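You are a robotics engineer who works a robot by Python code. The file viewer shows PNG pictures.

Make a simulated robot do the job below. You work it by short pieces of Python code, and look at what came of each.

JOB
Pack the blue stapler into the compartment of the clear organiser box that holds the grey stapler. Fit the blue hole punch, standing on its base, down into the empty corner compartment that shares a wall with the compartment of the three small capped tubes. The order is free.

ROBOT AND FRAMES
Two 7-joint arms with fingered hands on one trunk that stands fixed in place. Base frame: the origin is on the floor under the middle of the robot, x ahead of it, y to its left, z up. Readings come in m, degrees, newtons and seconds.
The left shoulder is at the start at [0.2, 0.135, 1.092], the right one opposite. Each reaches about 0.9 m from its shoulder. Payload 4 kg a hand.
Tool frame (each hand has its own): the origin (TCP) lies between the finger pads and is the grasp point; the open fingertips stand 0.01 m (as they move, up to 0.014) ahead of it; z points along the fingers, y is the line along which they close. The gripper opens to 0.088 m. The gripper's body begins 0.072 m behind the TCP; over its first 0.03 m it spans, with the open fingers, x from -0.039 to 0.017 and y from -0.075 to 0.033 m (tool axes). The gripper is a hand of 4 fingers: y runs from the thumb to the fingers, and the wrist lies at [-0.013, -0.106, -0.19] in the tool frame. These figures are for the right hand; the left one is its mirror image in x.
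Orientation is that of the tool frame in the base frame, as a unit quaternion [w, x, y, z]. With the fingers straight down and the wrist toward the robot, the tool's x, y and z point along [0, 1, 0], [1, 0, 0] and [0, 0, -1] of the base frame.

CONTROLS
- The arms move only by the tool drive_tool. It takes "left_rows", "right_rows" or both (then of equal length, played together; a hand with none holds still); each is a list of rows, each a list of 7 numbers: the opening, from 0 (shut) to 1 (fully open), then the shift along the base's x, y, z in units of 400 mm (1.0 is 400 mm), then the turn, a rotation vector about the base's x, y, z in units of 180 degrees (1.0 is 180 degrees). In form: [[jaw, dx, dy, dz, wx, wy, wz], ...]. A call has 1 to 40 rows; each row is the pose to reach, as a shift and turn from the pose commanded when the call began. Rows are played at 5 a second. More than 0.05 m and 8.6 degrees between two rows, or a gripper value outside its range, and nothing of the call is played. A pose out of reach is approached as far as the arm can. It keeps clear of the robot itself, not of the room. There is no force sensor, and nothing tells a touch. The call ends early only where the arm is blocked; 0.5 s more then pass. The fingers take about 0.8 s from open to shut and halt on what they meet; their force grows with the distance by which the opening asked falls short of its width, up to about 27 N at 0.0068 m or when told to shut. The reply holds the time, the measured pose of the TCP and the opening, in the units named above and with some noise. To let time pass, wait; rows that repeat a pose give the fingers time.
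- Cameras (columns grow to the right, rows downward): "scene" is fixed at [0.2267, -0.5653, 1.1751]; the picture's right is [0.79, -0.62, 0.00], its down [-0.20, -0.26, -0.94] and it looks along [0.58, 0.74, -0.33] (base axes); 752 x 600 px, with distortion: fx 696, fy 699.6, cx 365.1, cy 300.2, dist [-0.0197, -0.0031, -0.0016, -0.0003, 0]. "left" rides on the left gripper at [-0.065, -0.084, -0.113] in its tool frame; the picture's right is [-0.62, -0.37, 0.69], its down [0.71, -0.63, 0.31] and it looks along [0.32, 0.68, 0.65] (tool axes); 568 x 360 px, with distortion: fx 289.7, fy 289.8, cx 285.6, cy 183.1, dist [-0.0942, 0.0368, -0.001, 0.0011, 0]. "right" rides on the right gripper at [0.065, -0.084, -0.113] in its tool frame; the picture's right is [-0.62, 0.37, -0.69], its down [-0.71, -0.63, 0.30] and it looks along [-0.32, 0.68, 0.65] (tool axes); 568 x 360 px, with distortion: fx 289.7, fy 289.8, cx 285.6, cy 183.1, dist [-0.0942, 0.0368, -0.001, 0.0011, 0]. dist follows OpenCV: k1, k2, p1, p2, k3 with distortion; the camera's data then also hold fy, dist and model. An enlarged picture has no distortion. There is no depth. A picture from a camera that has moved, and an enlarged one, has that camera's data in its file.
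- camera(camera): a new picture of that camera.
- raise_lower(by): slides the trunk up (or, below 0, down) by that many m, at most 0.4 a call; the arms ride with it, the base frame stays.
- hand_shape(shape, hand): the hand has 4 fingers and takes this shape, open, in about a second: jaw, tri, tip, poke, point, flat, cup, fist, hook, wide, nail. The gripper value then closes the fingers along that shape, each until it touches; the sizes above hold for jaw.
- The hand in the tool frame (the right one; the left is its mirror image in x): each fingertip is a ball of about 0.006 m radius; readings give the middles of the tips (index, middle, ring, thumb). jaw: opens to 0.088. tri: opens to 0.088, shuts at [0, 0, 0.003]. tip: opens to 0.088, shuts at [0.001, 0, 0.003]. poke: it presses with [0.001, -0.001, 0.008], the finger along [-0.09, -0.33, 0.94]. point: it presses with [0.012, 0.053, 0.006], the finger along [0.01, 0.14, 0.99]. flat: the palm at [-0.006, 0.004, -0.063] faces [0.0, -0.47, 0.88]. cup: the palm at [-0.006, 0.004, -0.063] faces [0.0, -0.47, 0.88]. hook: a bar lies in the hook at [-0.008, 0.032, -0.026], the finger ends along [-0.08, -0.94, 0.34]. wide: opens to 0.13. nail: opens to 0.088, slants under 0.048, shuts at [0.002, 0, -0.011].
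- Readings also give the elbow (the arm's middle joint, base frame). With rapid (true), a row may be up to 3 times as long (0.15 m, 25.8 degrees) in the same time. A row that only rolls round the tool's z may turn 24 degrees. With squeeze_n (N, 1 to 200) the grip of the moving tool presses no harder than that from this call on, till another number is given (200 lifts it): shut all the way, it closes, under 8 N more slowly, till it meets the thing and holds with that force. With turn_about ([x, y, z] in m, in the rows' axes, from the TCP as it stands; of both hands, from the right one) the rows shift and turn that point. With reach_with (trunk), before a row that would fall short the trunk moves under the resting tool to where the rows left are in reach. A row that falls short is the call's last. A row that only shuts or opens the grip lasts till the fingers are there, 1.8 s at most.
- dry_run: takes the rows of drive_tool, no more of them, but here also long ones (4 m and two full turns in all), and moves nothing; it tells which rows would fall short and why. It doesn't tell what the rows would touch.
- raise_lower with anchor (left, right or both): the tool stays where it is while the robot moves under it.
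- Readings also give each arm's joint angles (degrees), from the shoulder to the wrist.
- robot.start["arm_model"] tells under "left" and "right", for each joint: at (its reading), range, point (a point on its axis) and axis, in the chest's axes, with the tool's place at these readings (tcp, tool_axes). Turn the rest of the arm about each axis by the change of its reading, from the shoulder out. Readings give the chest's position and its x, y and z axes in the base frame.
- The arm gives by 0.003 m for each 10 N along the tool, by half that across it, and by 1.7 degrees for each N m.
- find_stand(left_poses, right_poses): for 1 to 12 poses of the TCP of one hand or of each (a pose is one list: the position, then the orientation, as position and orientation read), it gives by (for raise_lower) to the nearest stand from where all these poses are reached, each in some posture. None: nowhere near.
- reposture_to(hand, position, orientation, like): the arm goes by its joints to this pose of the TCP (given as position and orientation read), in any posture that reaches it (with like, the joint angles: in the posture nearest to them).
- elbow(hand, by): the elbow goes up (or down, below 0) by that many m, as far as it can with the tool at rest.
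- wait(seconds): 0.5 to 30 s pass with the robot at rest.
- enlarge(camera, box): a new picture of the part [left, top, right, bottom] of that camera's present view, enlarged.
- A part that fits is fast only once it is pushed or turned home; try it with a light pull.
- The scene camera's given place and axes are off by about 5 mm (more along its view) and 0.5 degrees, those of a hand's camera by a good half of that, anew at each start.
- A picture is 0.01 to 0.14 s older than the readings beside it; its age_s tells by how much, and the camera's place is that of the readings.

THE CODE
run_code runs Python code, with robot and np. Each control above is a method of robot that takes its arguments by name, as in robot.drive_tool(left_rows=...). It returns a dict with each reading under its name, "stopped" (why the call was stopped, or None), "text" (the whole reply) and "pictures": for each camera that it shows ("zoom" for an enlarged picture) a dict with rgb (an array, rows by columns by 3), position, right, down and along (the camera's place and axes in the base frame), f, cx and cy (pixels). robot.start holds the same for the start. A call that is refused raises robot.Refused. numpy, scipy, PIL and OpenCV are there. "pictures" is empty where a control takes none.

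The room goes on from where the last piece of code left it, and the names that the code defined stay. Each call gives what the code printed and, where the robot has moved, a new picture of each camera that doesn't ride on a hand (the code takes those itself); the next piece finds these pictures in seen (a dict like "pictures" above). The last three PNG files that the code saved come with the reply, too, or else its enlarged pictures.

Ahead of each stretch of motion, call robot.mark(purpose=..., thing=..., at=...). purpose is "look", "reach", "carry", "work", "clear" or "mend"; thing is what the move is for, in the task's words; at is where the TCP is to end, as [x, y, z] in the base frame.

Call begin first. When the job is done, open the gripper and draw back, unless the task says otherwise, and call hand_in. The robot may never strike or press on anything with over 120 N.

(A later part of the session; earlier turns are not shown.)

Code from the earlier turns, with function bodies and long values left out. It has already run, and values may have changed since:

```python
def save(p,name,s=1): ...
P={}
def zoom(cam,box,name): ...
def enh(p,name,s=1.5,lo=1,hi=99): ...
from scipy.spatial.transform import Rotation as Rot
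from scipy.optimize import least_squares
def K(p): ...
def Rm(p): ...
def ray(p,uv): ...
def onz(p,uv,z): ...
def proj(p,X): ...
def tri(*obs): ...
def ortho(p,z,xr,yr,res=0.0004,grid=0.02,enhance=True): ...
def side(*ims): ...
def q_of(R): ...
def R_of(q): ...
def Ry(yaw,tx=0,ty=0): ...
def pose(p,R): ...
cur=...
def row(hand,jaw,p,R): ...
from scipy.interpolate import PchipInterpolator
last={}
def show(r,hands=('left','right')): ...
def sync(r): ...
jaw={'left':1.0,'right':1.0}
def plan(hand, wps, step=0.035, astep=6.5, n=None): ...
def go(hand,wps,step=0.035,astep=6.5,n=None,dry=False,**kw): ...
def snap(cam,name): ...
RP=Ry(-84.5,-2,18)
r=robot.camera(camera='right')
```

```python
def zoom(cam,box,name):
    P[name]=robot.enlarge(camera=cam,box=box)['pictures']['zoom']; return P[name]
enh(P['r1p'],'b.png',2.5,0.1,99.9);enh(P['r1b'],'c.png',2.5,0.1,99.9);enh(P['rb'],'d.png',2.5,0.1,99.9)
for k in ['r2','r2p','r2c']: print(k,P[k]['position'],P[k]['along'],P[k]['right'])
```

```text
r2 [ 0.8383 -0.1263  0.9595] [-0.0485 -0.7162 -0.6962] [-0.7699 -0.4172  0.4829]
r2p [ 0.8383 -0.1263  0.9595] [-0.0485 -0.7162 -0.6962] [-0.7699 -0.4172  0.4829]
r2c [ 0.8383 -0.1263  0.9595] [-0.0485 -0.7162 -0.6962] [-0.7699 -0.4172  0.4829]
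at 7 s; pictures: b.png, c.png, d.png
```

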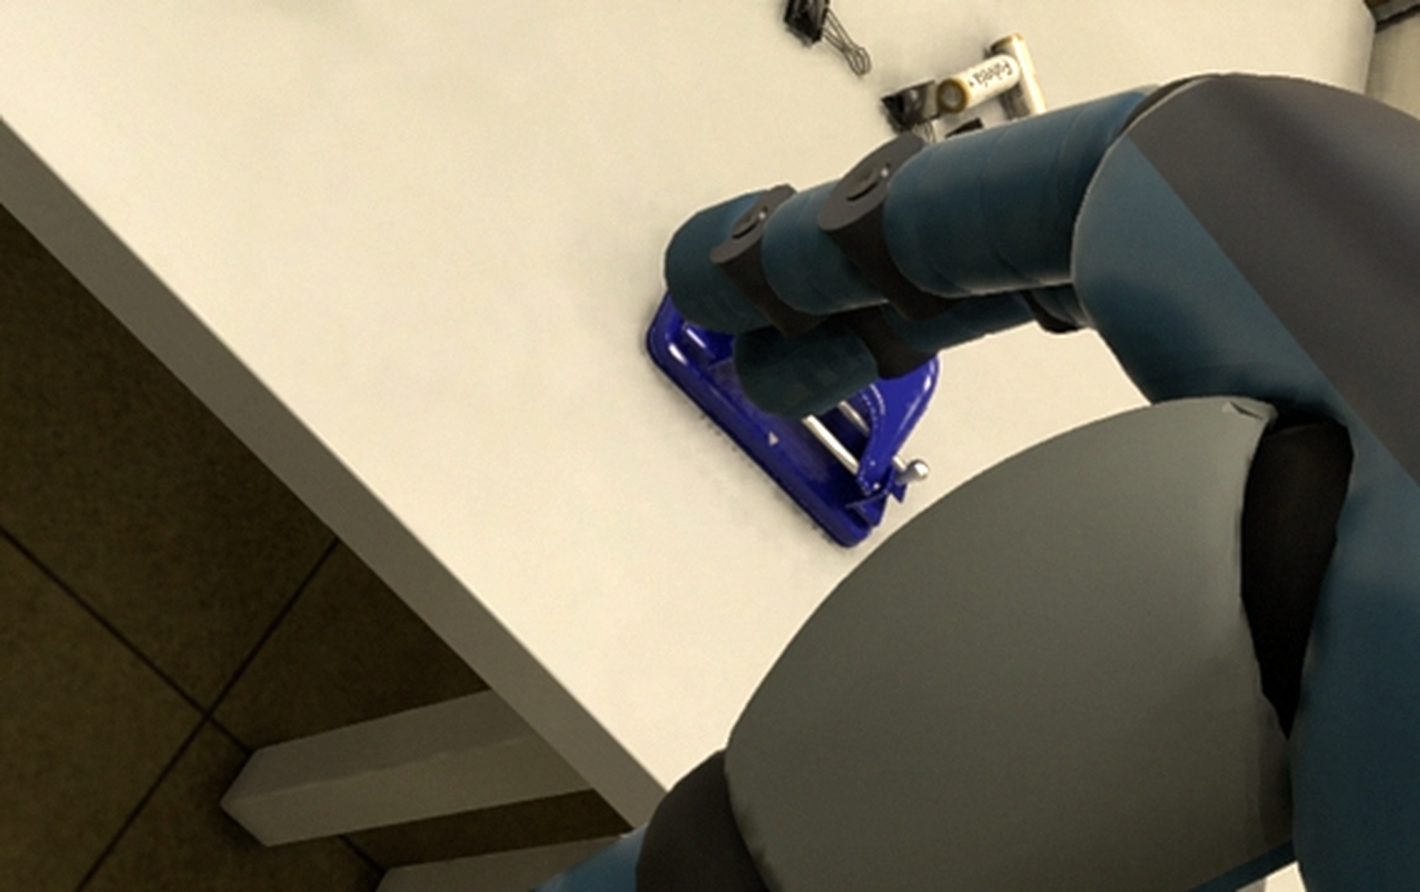

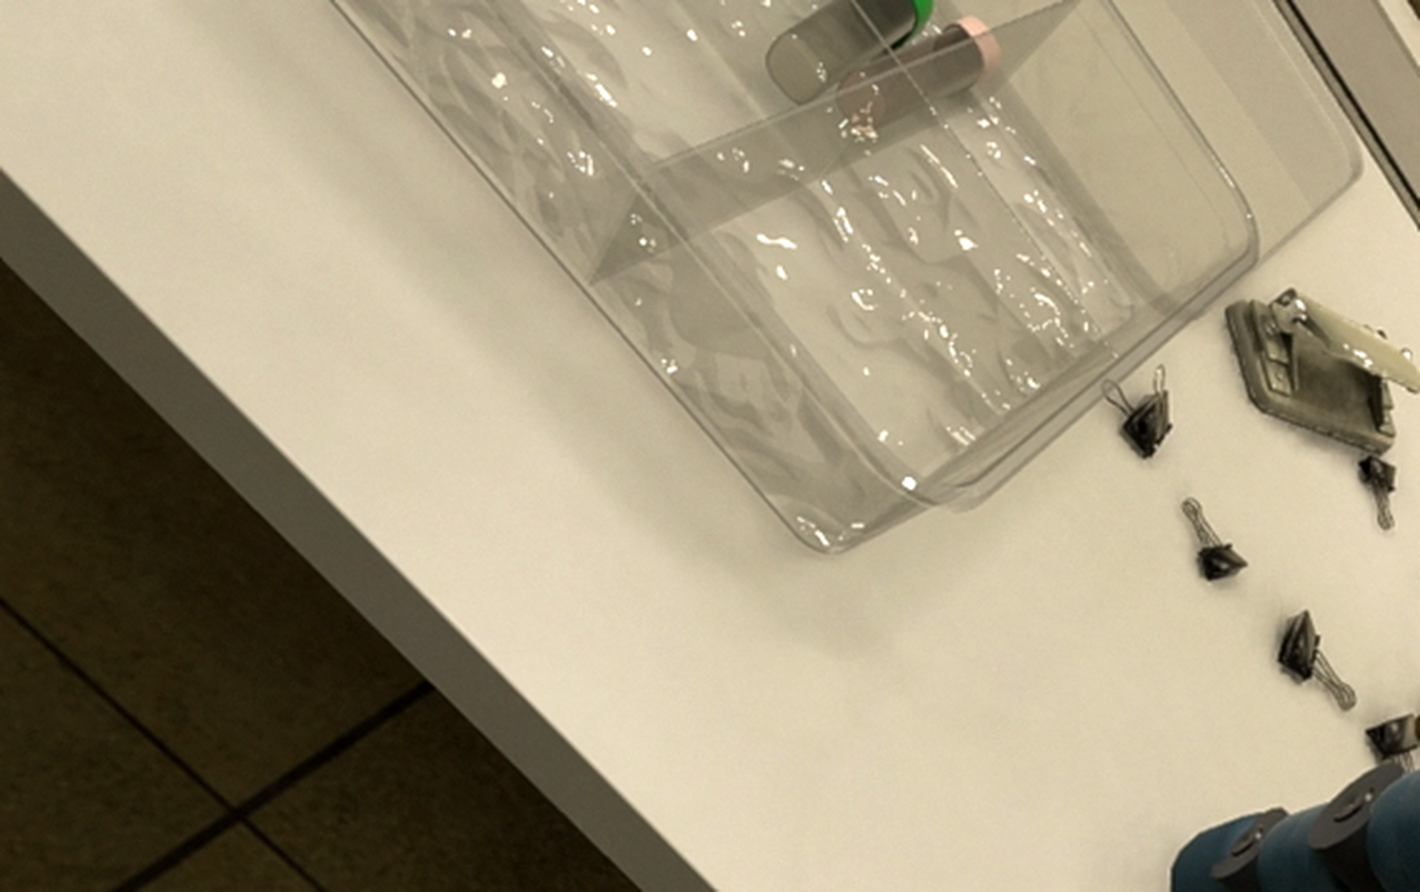

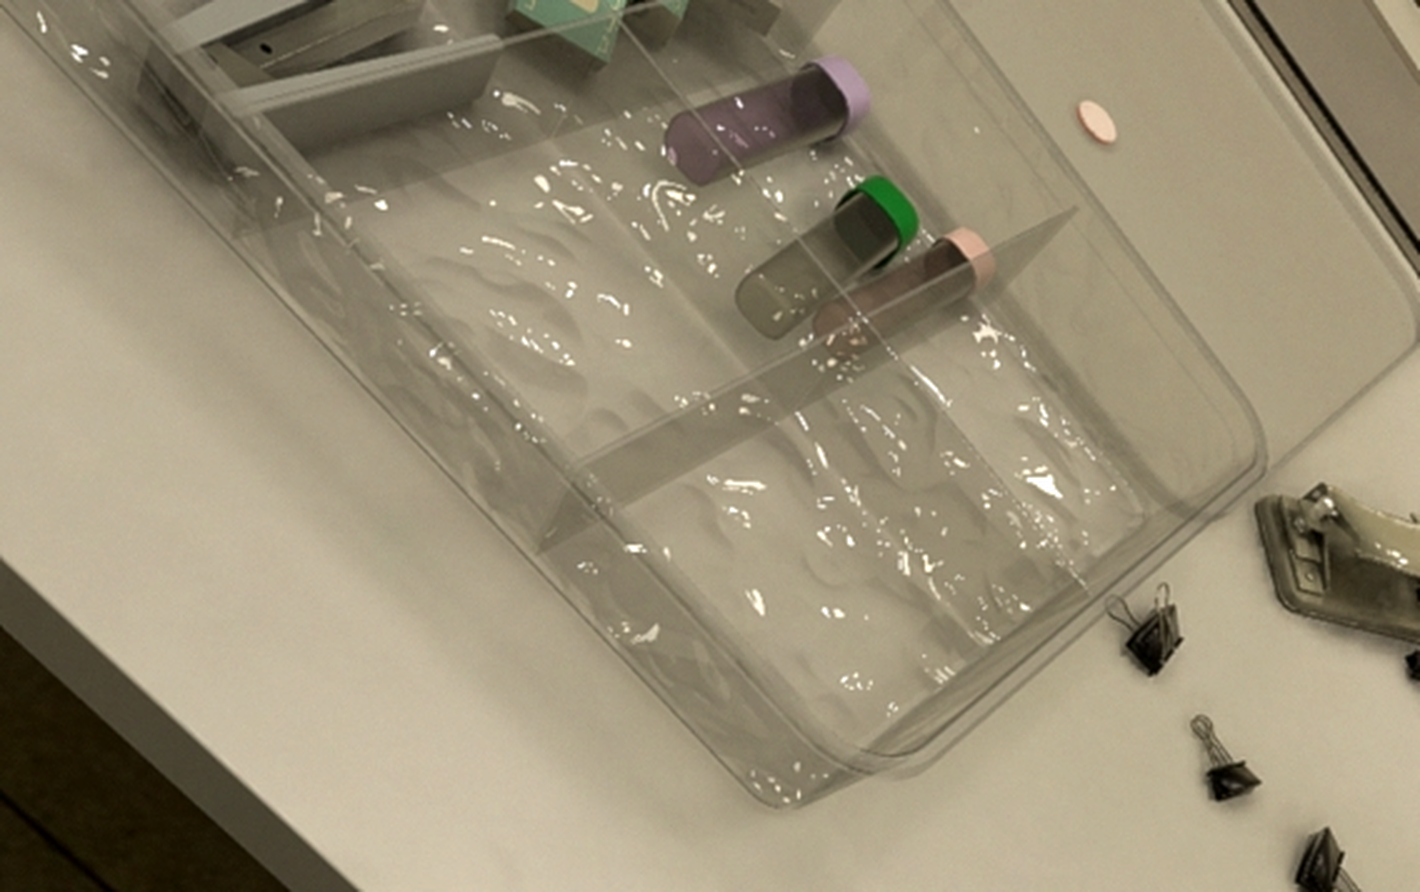

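```python
def U(u,v,s=1): return ((u+.5)/s-.5,(v+.5)/s-.5)
OBS={
'pin2':[('zp',U(557,346)),('rp2',U(953,648,2.5)),('r2p',U(941,174,2.5)),('r1p',U(918,470,2.5))],
'pin1':[('zp',U(172,180)),('rp2',U(548,268,2.5))],
'arrow':[('zp',U(309,387)),('rp2',U(612,582,2.5)),('r1p',U(773,439,2.5))],
'rivetL':[('rp2',U(520,193,2.5)),('r2p',U(435,668,2.5))],
'plus':[('zc',U(538,409,1.5)),('r2c',U(230,333,2.5)),('r1p',U(972,83,2.5))],
'nub':[('zc',U(487,466,1.5)),('r2c',U(257,388,2.5)),('r1p',U(955,97,2.5))],
'clipc':[('zc',U(371,427,1.5)),('r2c',U(219,436,2.5))],
'loop':[('zc',U(470,653,1.5)),('r2c',U(497,491,2.5))],
'crossR':[('zb3',U(652,496,1.5)),('rb',U(849,294,2.5)),('r1b',U(891,52,2.5))],
'crossL':[('zb3',U(308,353,1.5)),('rb',U(622,12,2.5))],
'divfar':[('zb2',U(656,186,1.5)),('rb',U(1078,207,2.5))],
'sticker':[('zb2',U(862,222,1.5)),('rb',U(1097,121,2.5))],
'stRR':[('zs',U(533,251)),('ls',U(213,77)),('l1s',U(86,72))],
'stRL':[('zs',U(510,230)),('ls',U(168,113)),('l1s',U(54,101))],
'anvil':[('zs',U(238,340)),('ls',U(332,254)),('l1s',U(169,196))],
}
def camof(k): return 'scene' if k[0] in 'zs' else ('right' if k[0]=='r' else 'left')
CE={c:np.zeros(6) for c in('scene','right','left')}
def C(k,ce=None,pe=None):
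    p=dict(P[k]);e=(ce or CE)[camof(k)]
    if pe is not None: e=e+pe
    R=Rm(p);p['position']=np.array(p['position'])+R.T@e[:3]
    R=Rot.from_rotvec(e[3:]).as_matrix()@R
    p['right'],p['down'],p['along']=R;return p
KNOWN=[]
def tipw(r,h,i): return np.array(r[h+'_position'])+R_of(r[h+'_orientation'])@np.array(r[h+'_fingertips'][i])
KNOWN+=[('zp3',U(265,158),tipw(last,'right',3),0.002),('zp3',U(551,277),tipw(last,'right',1),0.002),('s0',U(267,225),tipw(robot.start,'right',3),0.002)]
PT={}
def bundle():
    names=list(OBS);X0=np.array([tri(*[(P[k],uv) for k,uv in OBS[n]])[0] for n in names])
    stations=sorted({tuple(P[k]['position']) for n in names for k,_ in OBS[n] if camof(k)!='scene'})
    ns=len(stations)
    def res(x,verbose=False):
        ce={'scene':x[:6],'right':x[6:12],'left':x[12:18]};pe=x[18:18+6*ns].reshape(-1,6);X=x[18+6*ns:].reshape(-1,3);out=[];cache={}
        def cam(k):
            if k not in cache:
                t=tuple(P[k]['position']);p=C(k,ce,pe[stations.index(t)] if t in stations else None);cache[k]=p
            return cache[k]
        for n,Xi in zip(names,X):
            o_=[]
            for k,uv in OBS[n]:
                o,v=ray(cam(k),uv);e=np.cross(Xi-o,v);out+=list(e/0.0005);o_.append(np.linalg.norm(e))
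            if verbose: print(n,Xi,np.array(o_)*1000);PT[n]=Xi.copy()
        for k,uv,Xi,sg in KNOWN:
            o,v=ray(cam(k),uv);e=np.cross(Xi-o,v);out+=list(e/sg)
            if verbose: print('known',k,np.linalg.norm(e)*1000)
        out+=list(x[:3]/0.004)+list(x[3:6]/np.radians(0.35))
        for i in(6,12): out+=list(x[i:i+3]/0.002)+list(x[i+3:i+6]/np.radians(0.2))
        out+=list((pe[:,:3]/0.0005).ravel())+list((pe[:,3:]/np.radians(0.08)).ravel())
        return np.array(out)
    s=least_squares(res,np.r_[np.zeros(18+6*ns),X0.ravel()],x_scale=0.001)
    res(s.x,True)
    for i,c in enumerate(('scene','right','left')): CE[c]=s.x[6*i:6*i+6];print(c,CE[c][:3]*1000,np.degrees(CE[c][3:]))
bundle()
side(ortho(C('zp'),0.743,(0.76,0.90),(-0.29,-0.13),0.00025,0.01),ortho(C('rp2'),0.743,(0.76,0.90),(-0.29,-0.13),0.00025,0.01),ortho(C('r2p'),0.743,(0.76,0.90),(-0.29,-0.13),0.00025,0.01)).save('a.png')
```

```text
pin2 [ 0.8035 -0.259   0.7806] [0.2402 0.1394 0.1811 0.4604]
pin1 [ 0.7963 -0.1794  0.7804] [0.1092 0.1092]
arrow [ 0.7864 -0.2206  0.7585] [0.1962 0.0278 0.2235]
rivetL [ 0.8186 -0.1776  0.761 ] [0.1389 0.1389]
plus [ 0.9955 -0.2253  0.765 ] [0.2632 0.3628 0.3408]
nub [ 0.9881 -0.2239  0.7594] [0.4823 0.2315 0.4862]
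clipc [ 0.9812 -0.2123  0.7613] [0.1735 0.1735]
loop [ 0.9543 -0.2405  0.7534] [0.0644 0.0644]
crossR [0.9022 0.0831 0.7978] [0.8672 1.0278 0.3481]
crossL [0.8935 0.17   0.8044] [0.8726 0.8726]
divfar [1.0199 0.0741 0.8036] [0.082 0.082]
sticker [1.1484 0.1139 0.7531] [0.1338 0.1338]
stRR [0.7903 0.4818 0.7725] [0.0376 0.0796 0.0576]
stRL [0.7938 0.5015 0.7727] [0.1016 0.1314 0.0698]
anvil [0.7106 0.5068 0.7563] [0.1607 0.1339 0.1796]
known zp3 1.3808600832308602
known zp3 2.360682811130623
known s0 2.3782730111753816
scene [0.1965 1.6068 6.5477] [-0.2282 -0.1131  0.1361]
right [0.3172 1.273  0.0246] [ 0.1158 -0.0702  0.0969]
left [ 0.2723  0.212  -0.1485] [-0.0221  0.0025  0.0094]
at 7 s; pictures: a.png
```

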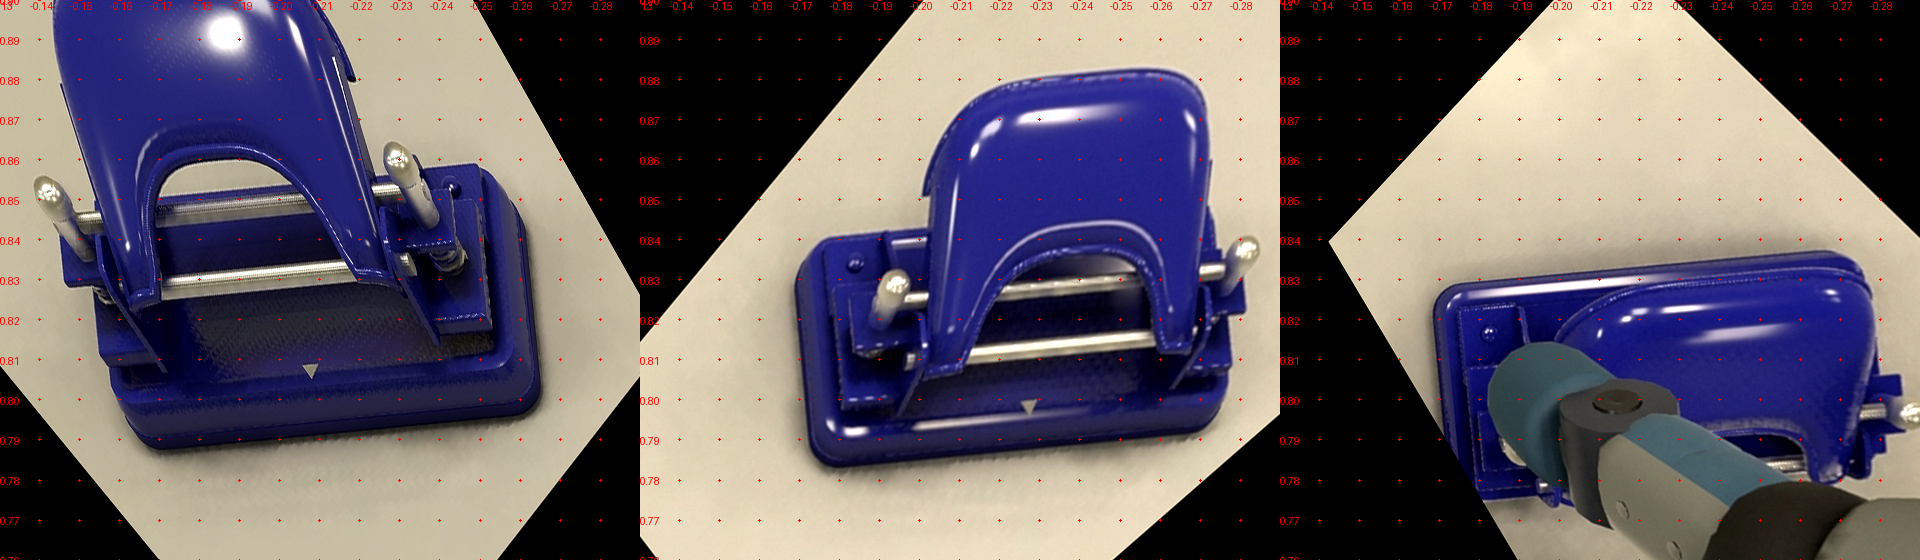

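```python
side(ortho(C('zp'),0.7505,(0.76,0.88),(-0.29,-0.15),0.00022,0.01),ortho(C('rp2'),0.7505,(0.76,0.88),(-0.29,-0.15),0.00022,0.01),ortho(C('r2p'),0.7505,(0.76,0.88),(-0.29,-0.15),0.00022,0.01)).save('a.png')
side(ortho(C('zbox'),0.803,(0.76,1.05),(-0.04,0.2),0.0003,0.01),ortho(C('rb'),0.803,(0.76,1.05),(-0.04,0.2),0.0003,0.01)).save('b.png')
pc=(PT['pin1']+PT['pin2'])/2;ul=PT['pin1']-PT['pin2'];ul[2]=0;ul/=np.linalg.norm(ul);wl=np.array([ul[1],-ul[0],0])
print(pc,ul,wl,np.degrees(np.arctan2(wl[1],wl[0])))
def onplane(p,uv,X,n):
    o,v=ray(p,uv);return o+v*((X-o)@n)/(v@n)
def loc(X): d=X-pc;return np.array([d@ul,d@wl,X[2]])
def sym(o1,o2):
    # o1 sees the left(+u) point, o2 its mirror image
    def f(a):
        out=[]
        for (k,uv),sg in o1+o2:
            X=pc*[1,1,0]+sg*a[0]*ul+a[1]*wl+[0,0,a[2]];o,v=ray(C(k),uv);out+=list(np.cross(X-o,v))
        return out
    s=least_squares(f,[0.03,0,0.78]);return s.x,np.abs(s.fun).max()
print('flap top end',sym([(('zp2',U(112,216,2)),1)],[(('zp2',U(1017,595,2)),-1)]))
print('rim end',sym([(('rp2',U(650,207,2.5)),1)],[(('zp2',U(1045,660,2)),-1)]))
for uv in [(1017,595),(1027,640),(905,815),(870,825),(770,930),(745,1015),(1045,660),(1078,520)]:
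    print(uv,loc(onplane(C('zp2'),U(*uv,2),pc-0.031*ul,ul)))
```

```text
[ 0.7999 -0.2192  0.7805] [-0.0896  0.996   0.    ] [0.996  0.0896 0.    ] 5.138557003567205
flap top end (array([0.0309, 0.0166, 0.7864]), np.float64(0.00011879970245171068))
rim end (array([0.0325, 0.0184, 0.7819]), np.float64(1.2466337909827763e-05))
(1017, 595) [-0.031   0.0165  0.7866]
(1027, 640) [-0.031   0.0189  0.7824]
(905, 815) [-0.031   0.0051  0.7761]
(870, 825) [-0.031   0.0003  0.7775]
(770, 930) [-0.031  -0.0114  0.7755]
(745, 1015) [-0.031  -0.0132  0.7704]
(1045, 660) [-0.031   0.0219  0.7796]
(1078, 520) [-0.031   0.0237  0.7888]
at 7 s; pictures: a.png, b.png
```

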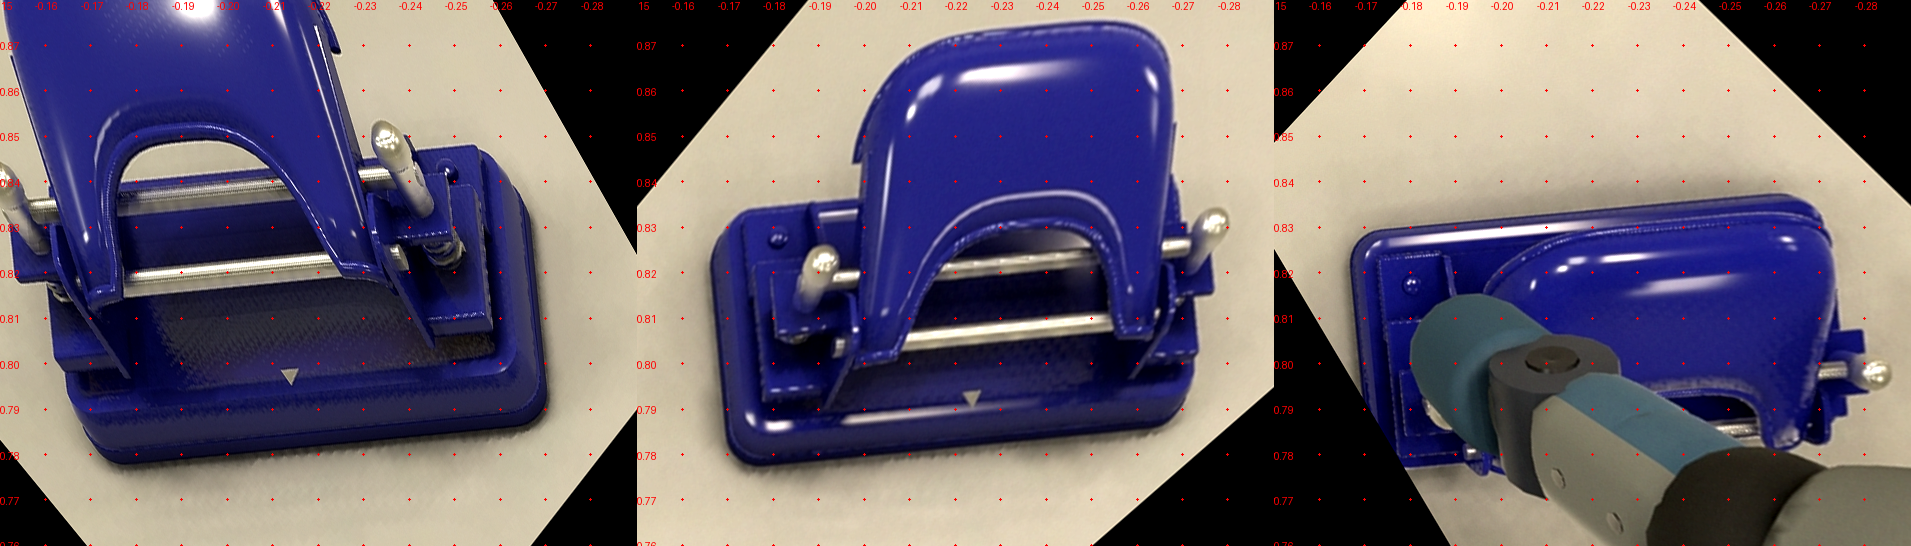

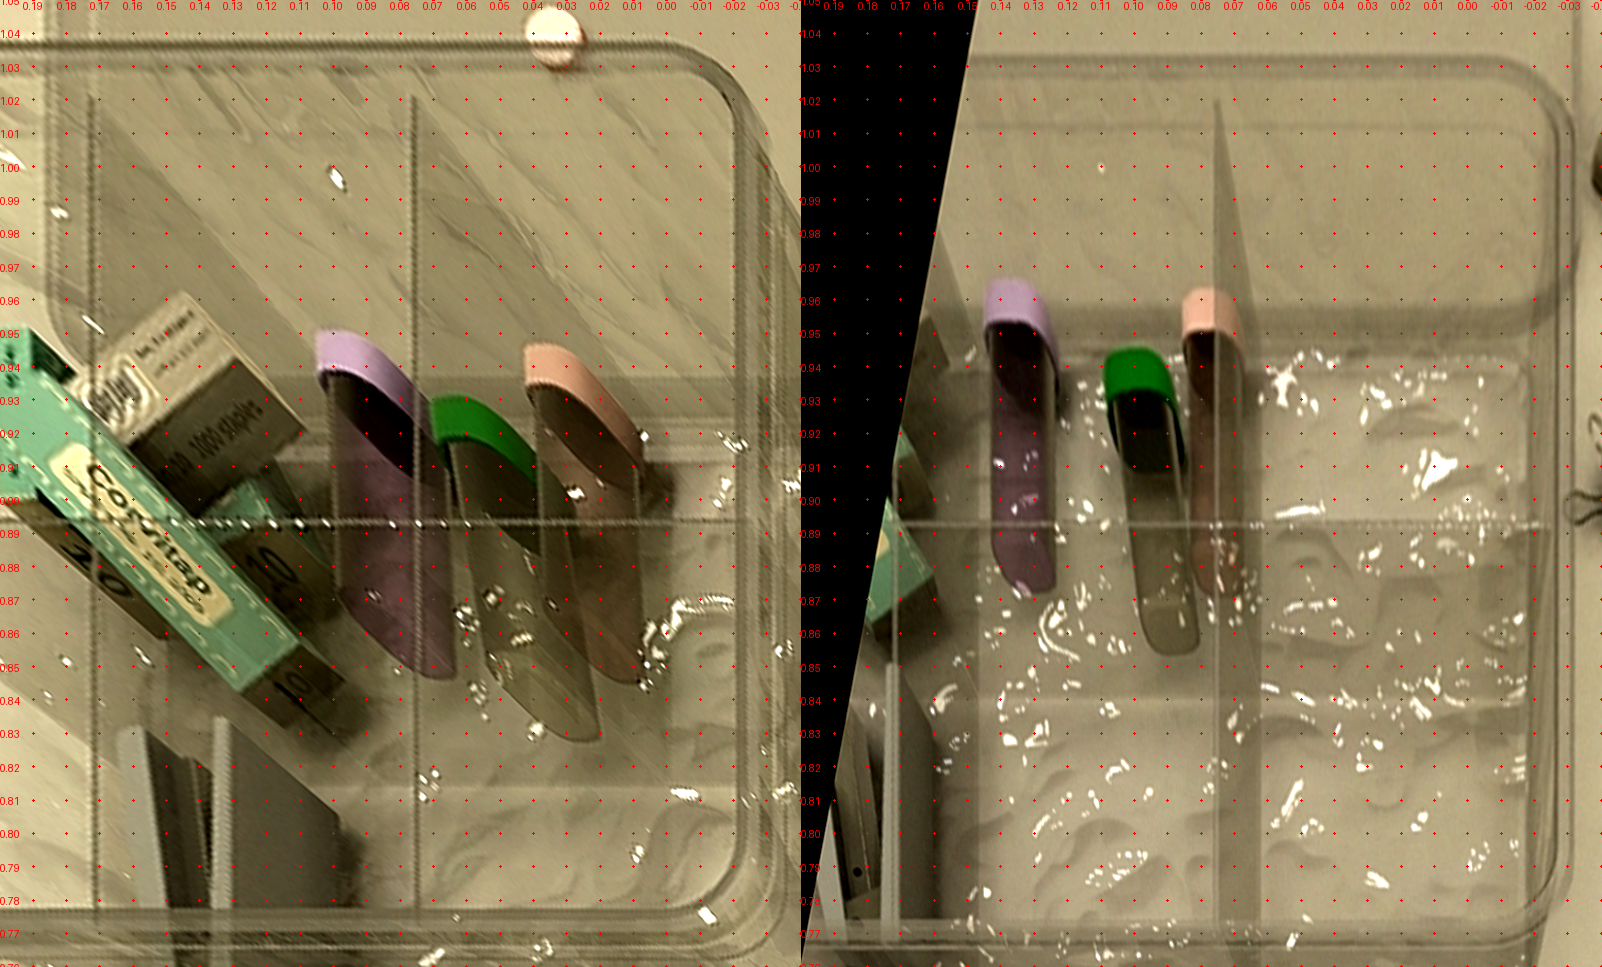

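```python
cur['right']=(np.array([0.8205,-0.2168,0.834]),cur['right'][1])
RP=Ry(-84.8,-2,18)
g=pc+0.018*wl;g[2]=0.785
robot.mark(purpose='reach',thing='blue hole punch',at=[float(x) for x in g])
go('right',[(g,RP,0.92)],step=0.014)
snap('right','r3');save(P['r3'],'a.png',2)
zoom('scene',[530,400,670,520],'zp4');enh(P['zp4'],'b.png',1.6,0.1,99.9)
```

```text
t 8.4 stopped None
right [0.8173, -0.2177, 0.786] w 0.0782 y [ 0.0837 -0.9959  0.0334] z [ 0.3068 -0.0061 -0.9518] 
  tips [[0.007, 0.0455, 0.0027], [-0.0075, 0.0471, 0.0034], [-0.0217, -0.0062, -0.0461], [-0.0004, -0.0474, 0.0019]] 
  q [9.7, 53.6, 18.4, 89.0, -80.5, 52.3, 151.6] cmd [ 0.8178 -0.2176  0.785 ]
chest [0.2018, 0.0006, 0.9906]
at 8 s; pictures: scene, a.png, b.png
```

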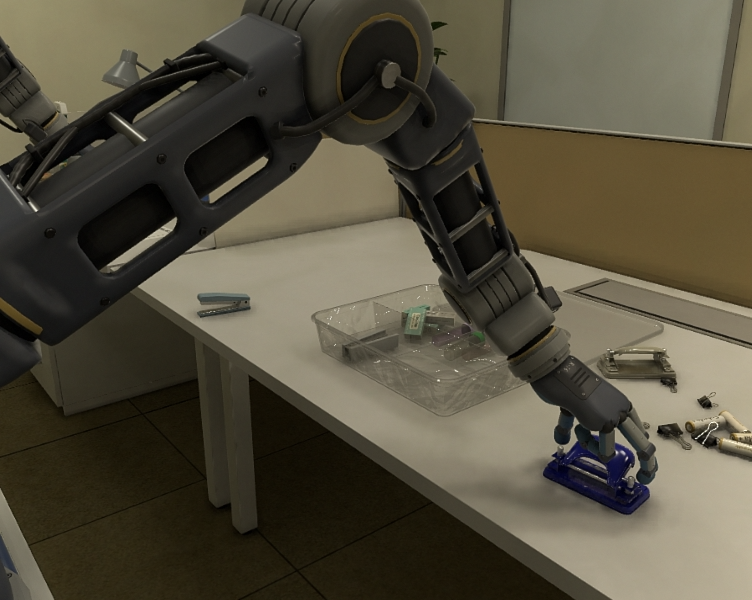

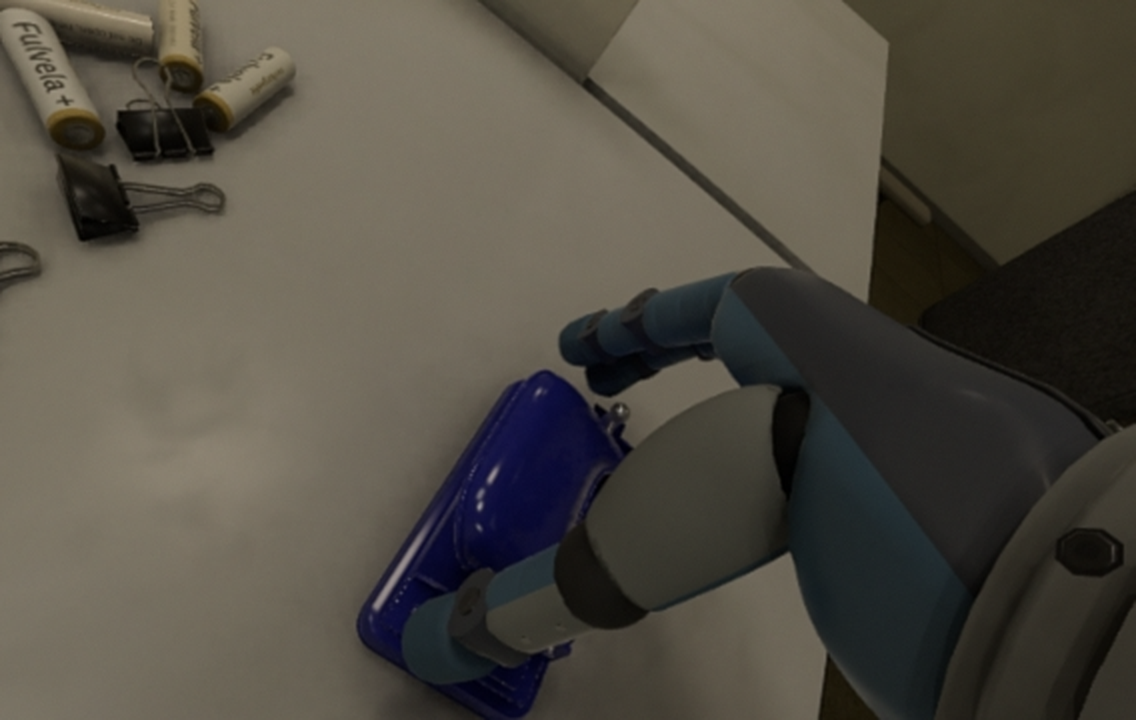

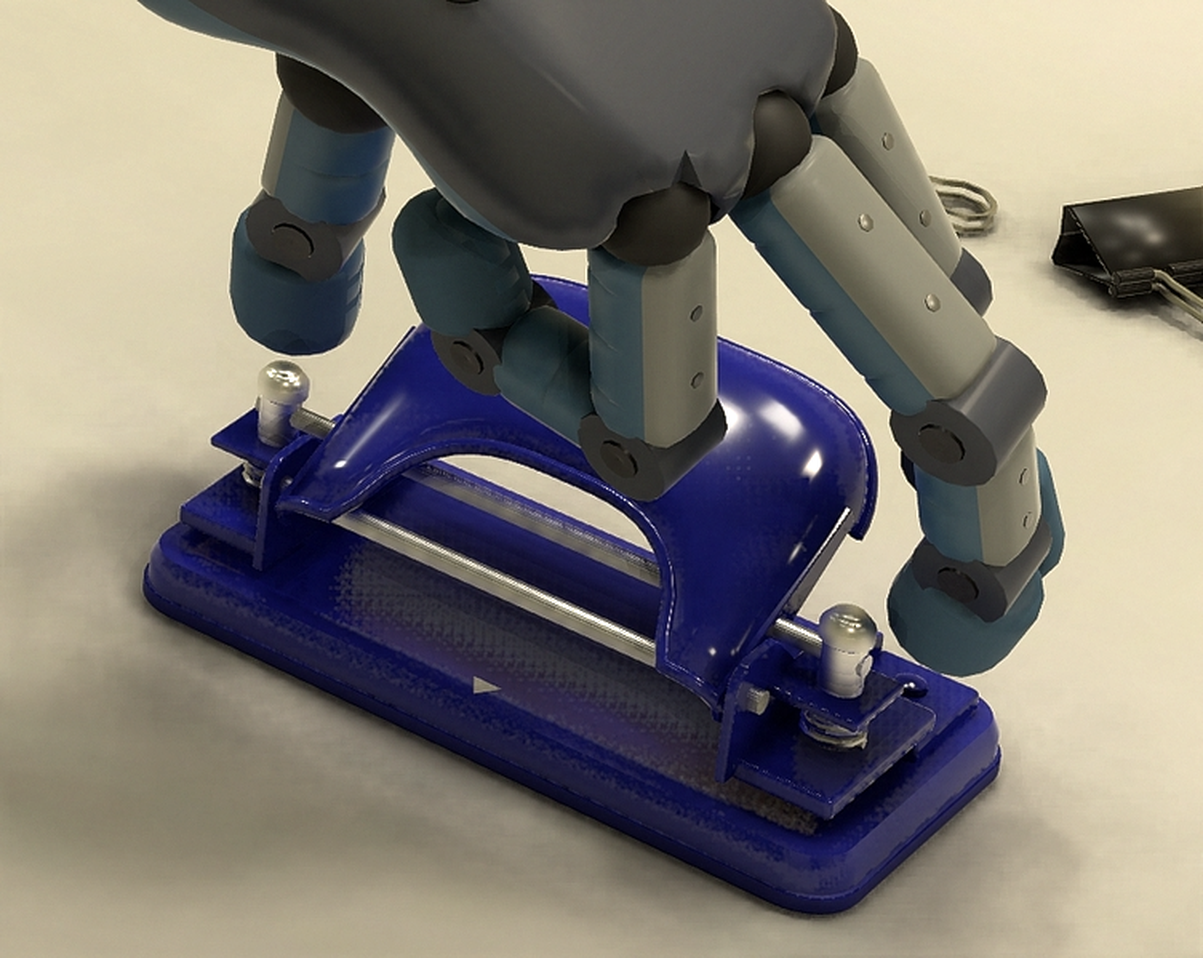

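```python
print('mid',loc(tri((C('zp4'),U(965,620,1.6)),(C('r3'),U(607,376,2)))[0]),loc(tipw(last,'right',1)))
print('thumb',loc(tri((C('zp4'),U(297,300,1.6)),(C('r3'),U(440,640,2)))[0]),loc(tipw(last,'right',3)))
print('index',loc(tipw(last,'right',0)))
print(proj(C('r3'),PT['pin2'])*2, proj(C('r3'),[tipw(last,'right',i) for i in (0,1,3)])*2)
print(proj(C('zp4'),[tipw(last,'right',i) for i in (0,1,3)])*1.6)
zoom('right',[240,140,340,240],'r3z');enh(P['r3z'],'a.png',2,0.1,99.9)
```

```text
mid [-0.0491  0.0109  0.7809] [-0.0473  0.0111  0.782 ]
thumb [0.0492 0.0182 0.7818] [0.0473 0.0179 0.7825]
index [-0.0456  0.0247  0.7871]
[[624.366  410.6257]] [[578.3448 343.8197]
 [606.0695 373.9542]
 [445.9213 631.5965]]
[[988.8111 526.9208]
 [945.9261 608.3962]
 [308.5023 301.2706]]
at 8 s; pictures: a.png
```

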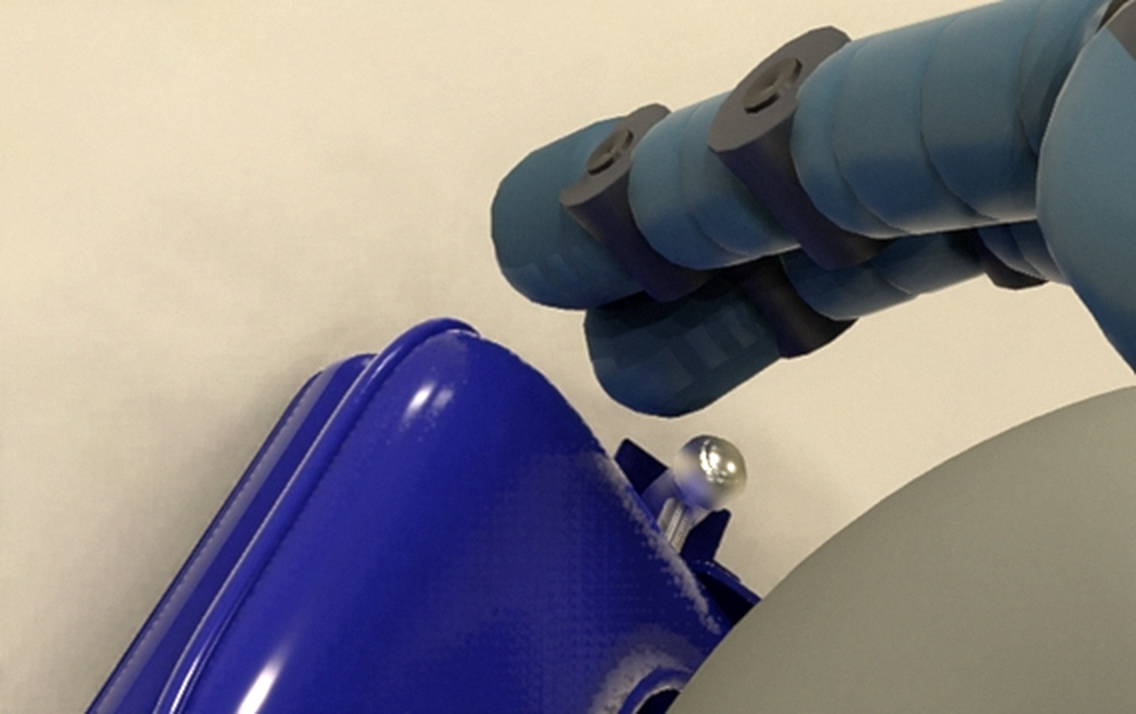

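```python
def grip(hand,j,**kw):
    r=robot.drive_tool(**{hand+'_rows':[[j,0,0,0,0,0,0]]},**kw);jaw[hand]=j;show(r,(hand,));return r
grip('right',0.0,squeeze_n=22)
print([loc(tipw(last,'right',i)) for i in (0,1,3)])
snap('right','r4');save(P['r4'],'a.png',2)
zoom('scene',[530,400,670,520],'zp5');enh(P['zp5'],'b.png',1.6,0.1,99.9)
```

```text
t 10.1 stopped None
right [0.8174, -0.2179, 0.7861] w 0.0541 y [ 0.0853 -0.9957  0.0357] z [ 0.3087 -0.0077 -0.9511] 
  tips [[0.0081, 0.0322, 0.003], [-0.0072, 0.0343, 0.003], [-0.0215, -0.006, -0.0495], [-0.0009, -0.0353, 0.0033]] 
  q [9.7, 53.6, 18.4, 89.0, -80.6, 52.3, 151.6] cmd [ 0.8178 -0.2176  0.785 ]
chest [0.2018, 0.0006, 0.9907]
[array([-0.0325,  0.026 ,  0.7869]), array([-0.0347,  0.0115,  0.7823]), array([0.0349, 0.0178, 0.7814])]
at 10 s; pictures: scene, a.png, b.png
```

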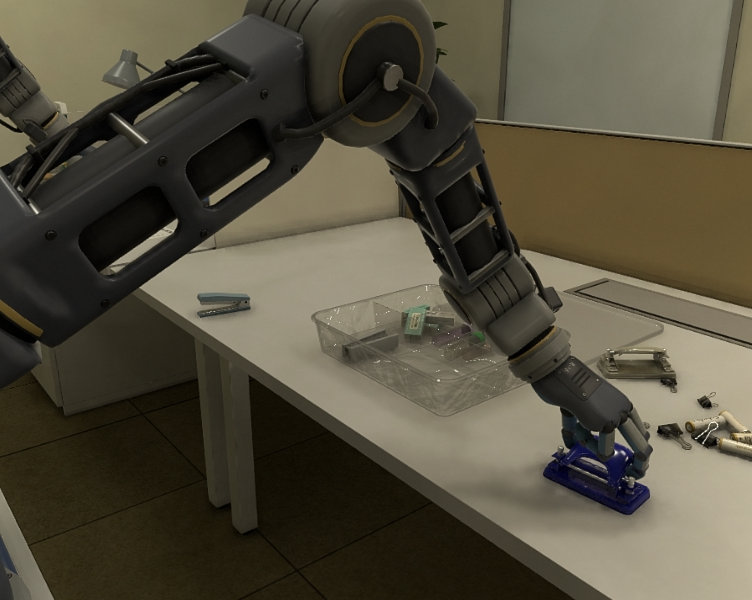

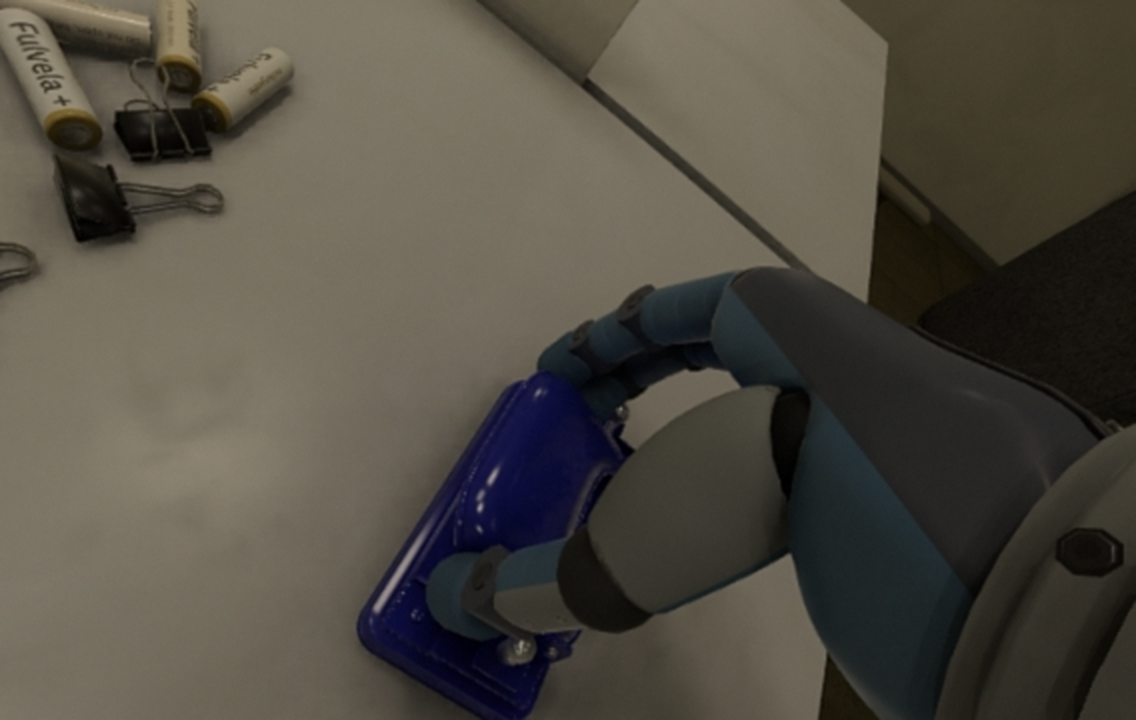

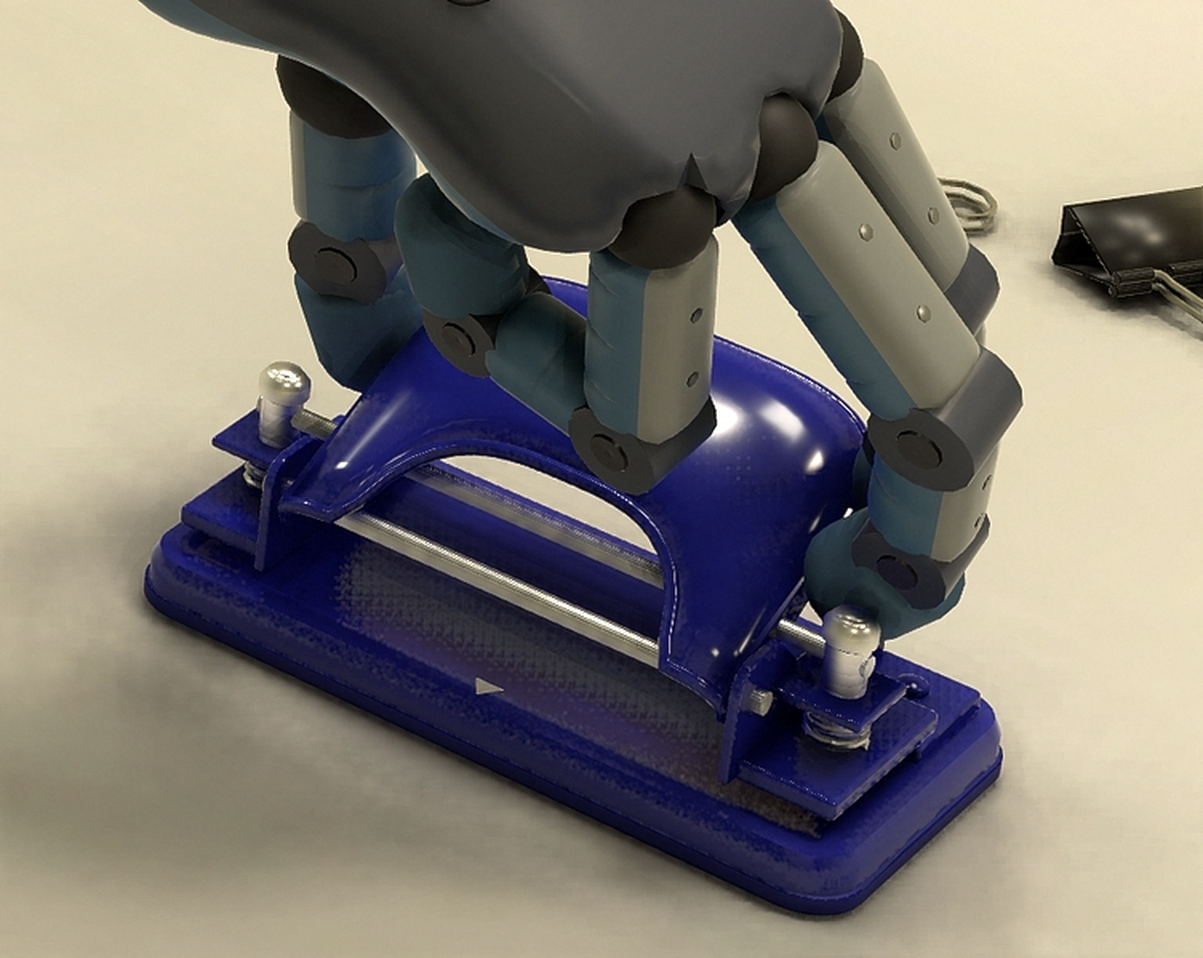

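```python
robot.mark(purpose='carry',thing='blue hole punch',at=[0.951,0.042,0.788])
go('right',[(g+[0,0,0.035],RP,0.0)],step=0.012)
snap('right','r5');save(P['r5'],'a.png',2)
zoom('scene',[530,370,690,520],'zp6');enh(P['zp6'],'b.png',1.6,0.1,99.9)
```

```text
t 11.4 stopped None
right [0.8171, -0.2168, 0.8214] w 0.054 y [ 0.0772 -0.9964  0.0364] z [ 0.3069 -0.011  -0.9517] 
  tips [[0.0063, 0.0324, 0.0025], [-0.0072, 0.0343, 0.003], [-0.0205, -0.0037, -0.0558], [-0.0009, -0.0353, 0.0033]] 
  q [10.2, 49.8, 19.5, 89.0, -76.8, 54.0, 147.3] cmd [ 0.8178 -0.2176  0.82  ]
chest [0.2018, 0.0006, 0.9907]
at 11 s; pictures: scene, a.png, b.png
```

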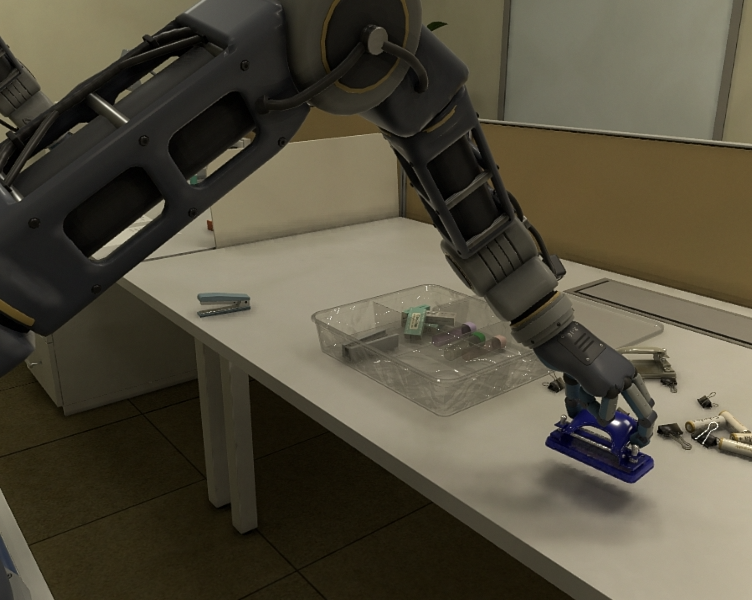

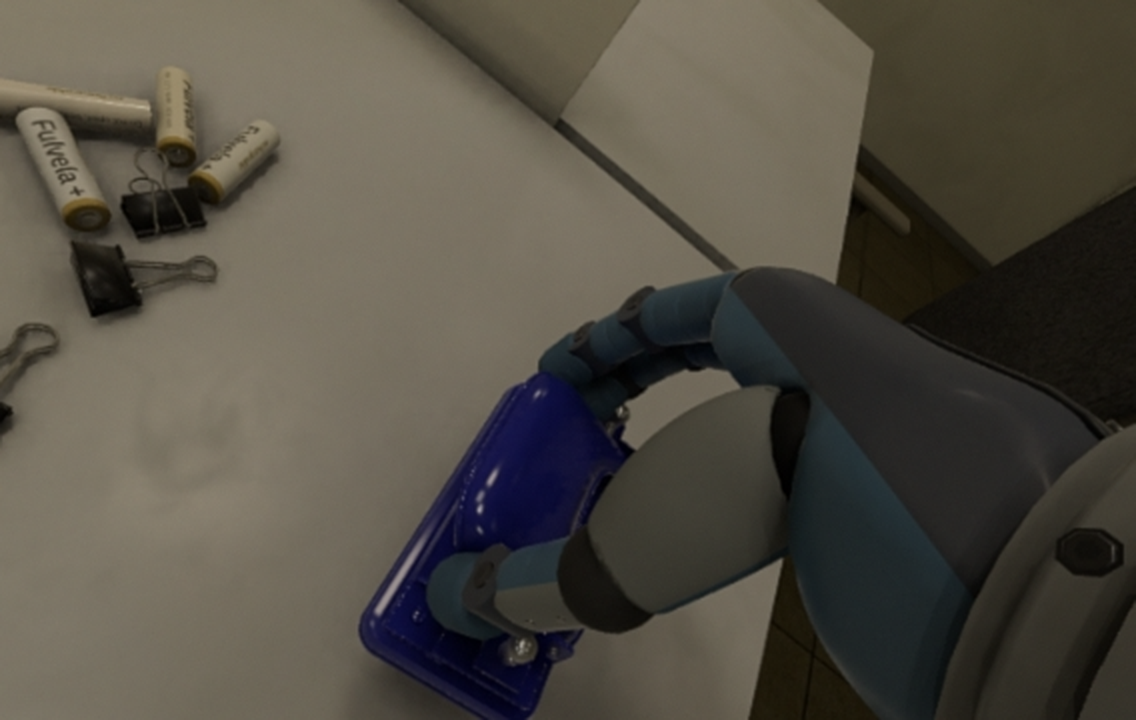

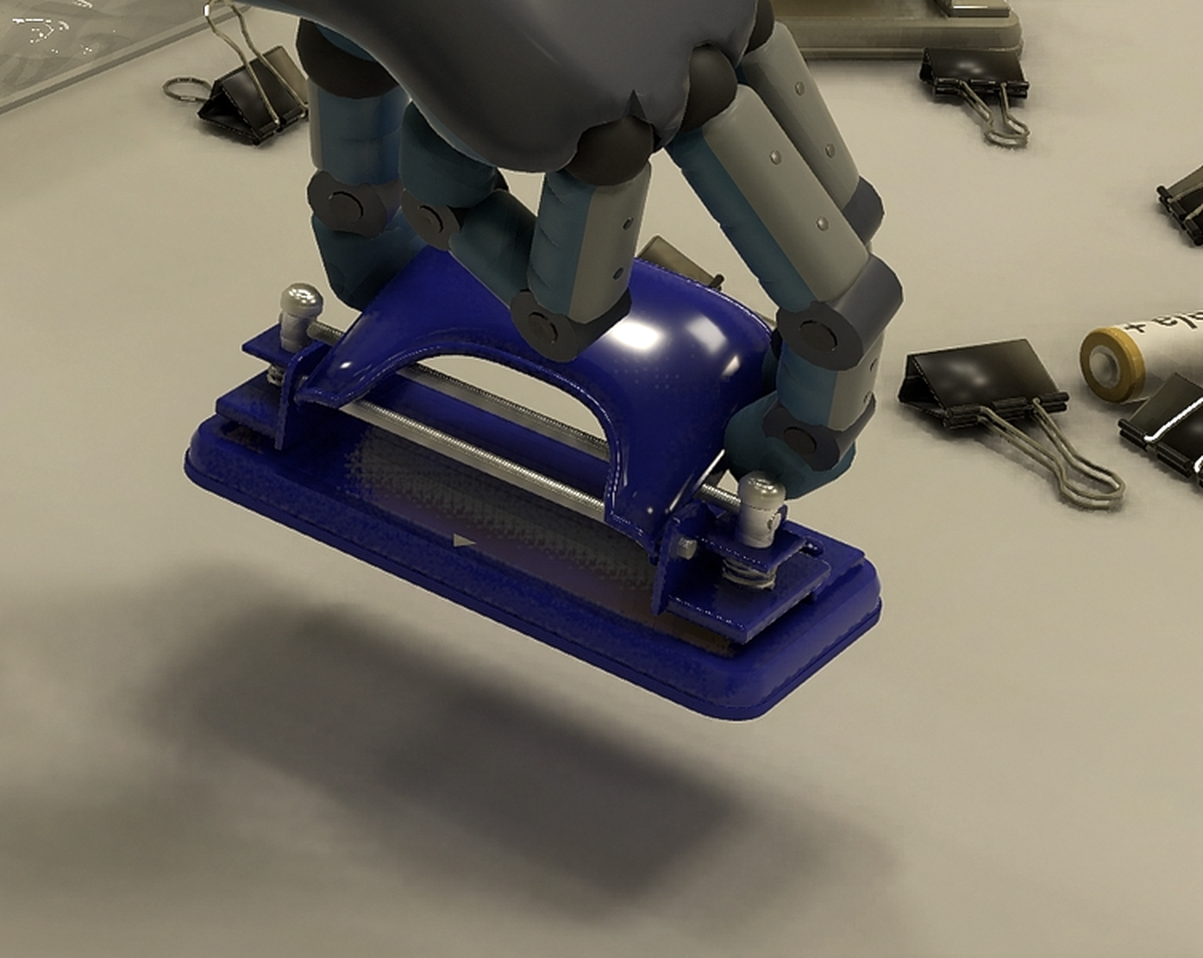

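```python
side(ortho(C('zbox'),0.7515,(0.76,1.05),(-0.04,0.14),0.0003,0.01),ortho(C('rb'),0.7515,(0.76,1.05),(-0.04,0.14),0.0003,0.01),ortho(C('r1b'),0.7515,(0.76,1.05),(-0.04,0.14),0.0003,0.01)).save('a.png')
```

```text
at 11 s; pictures: a.png
```

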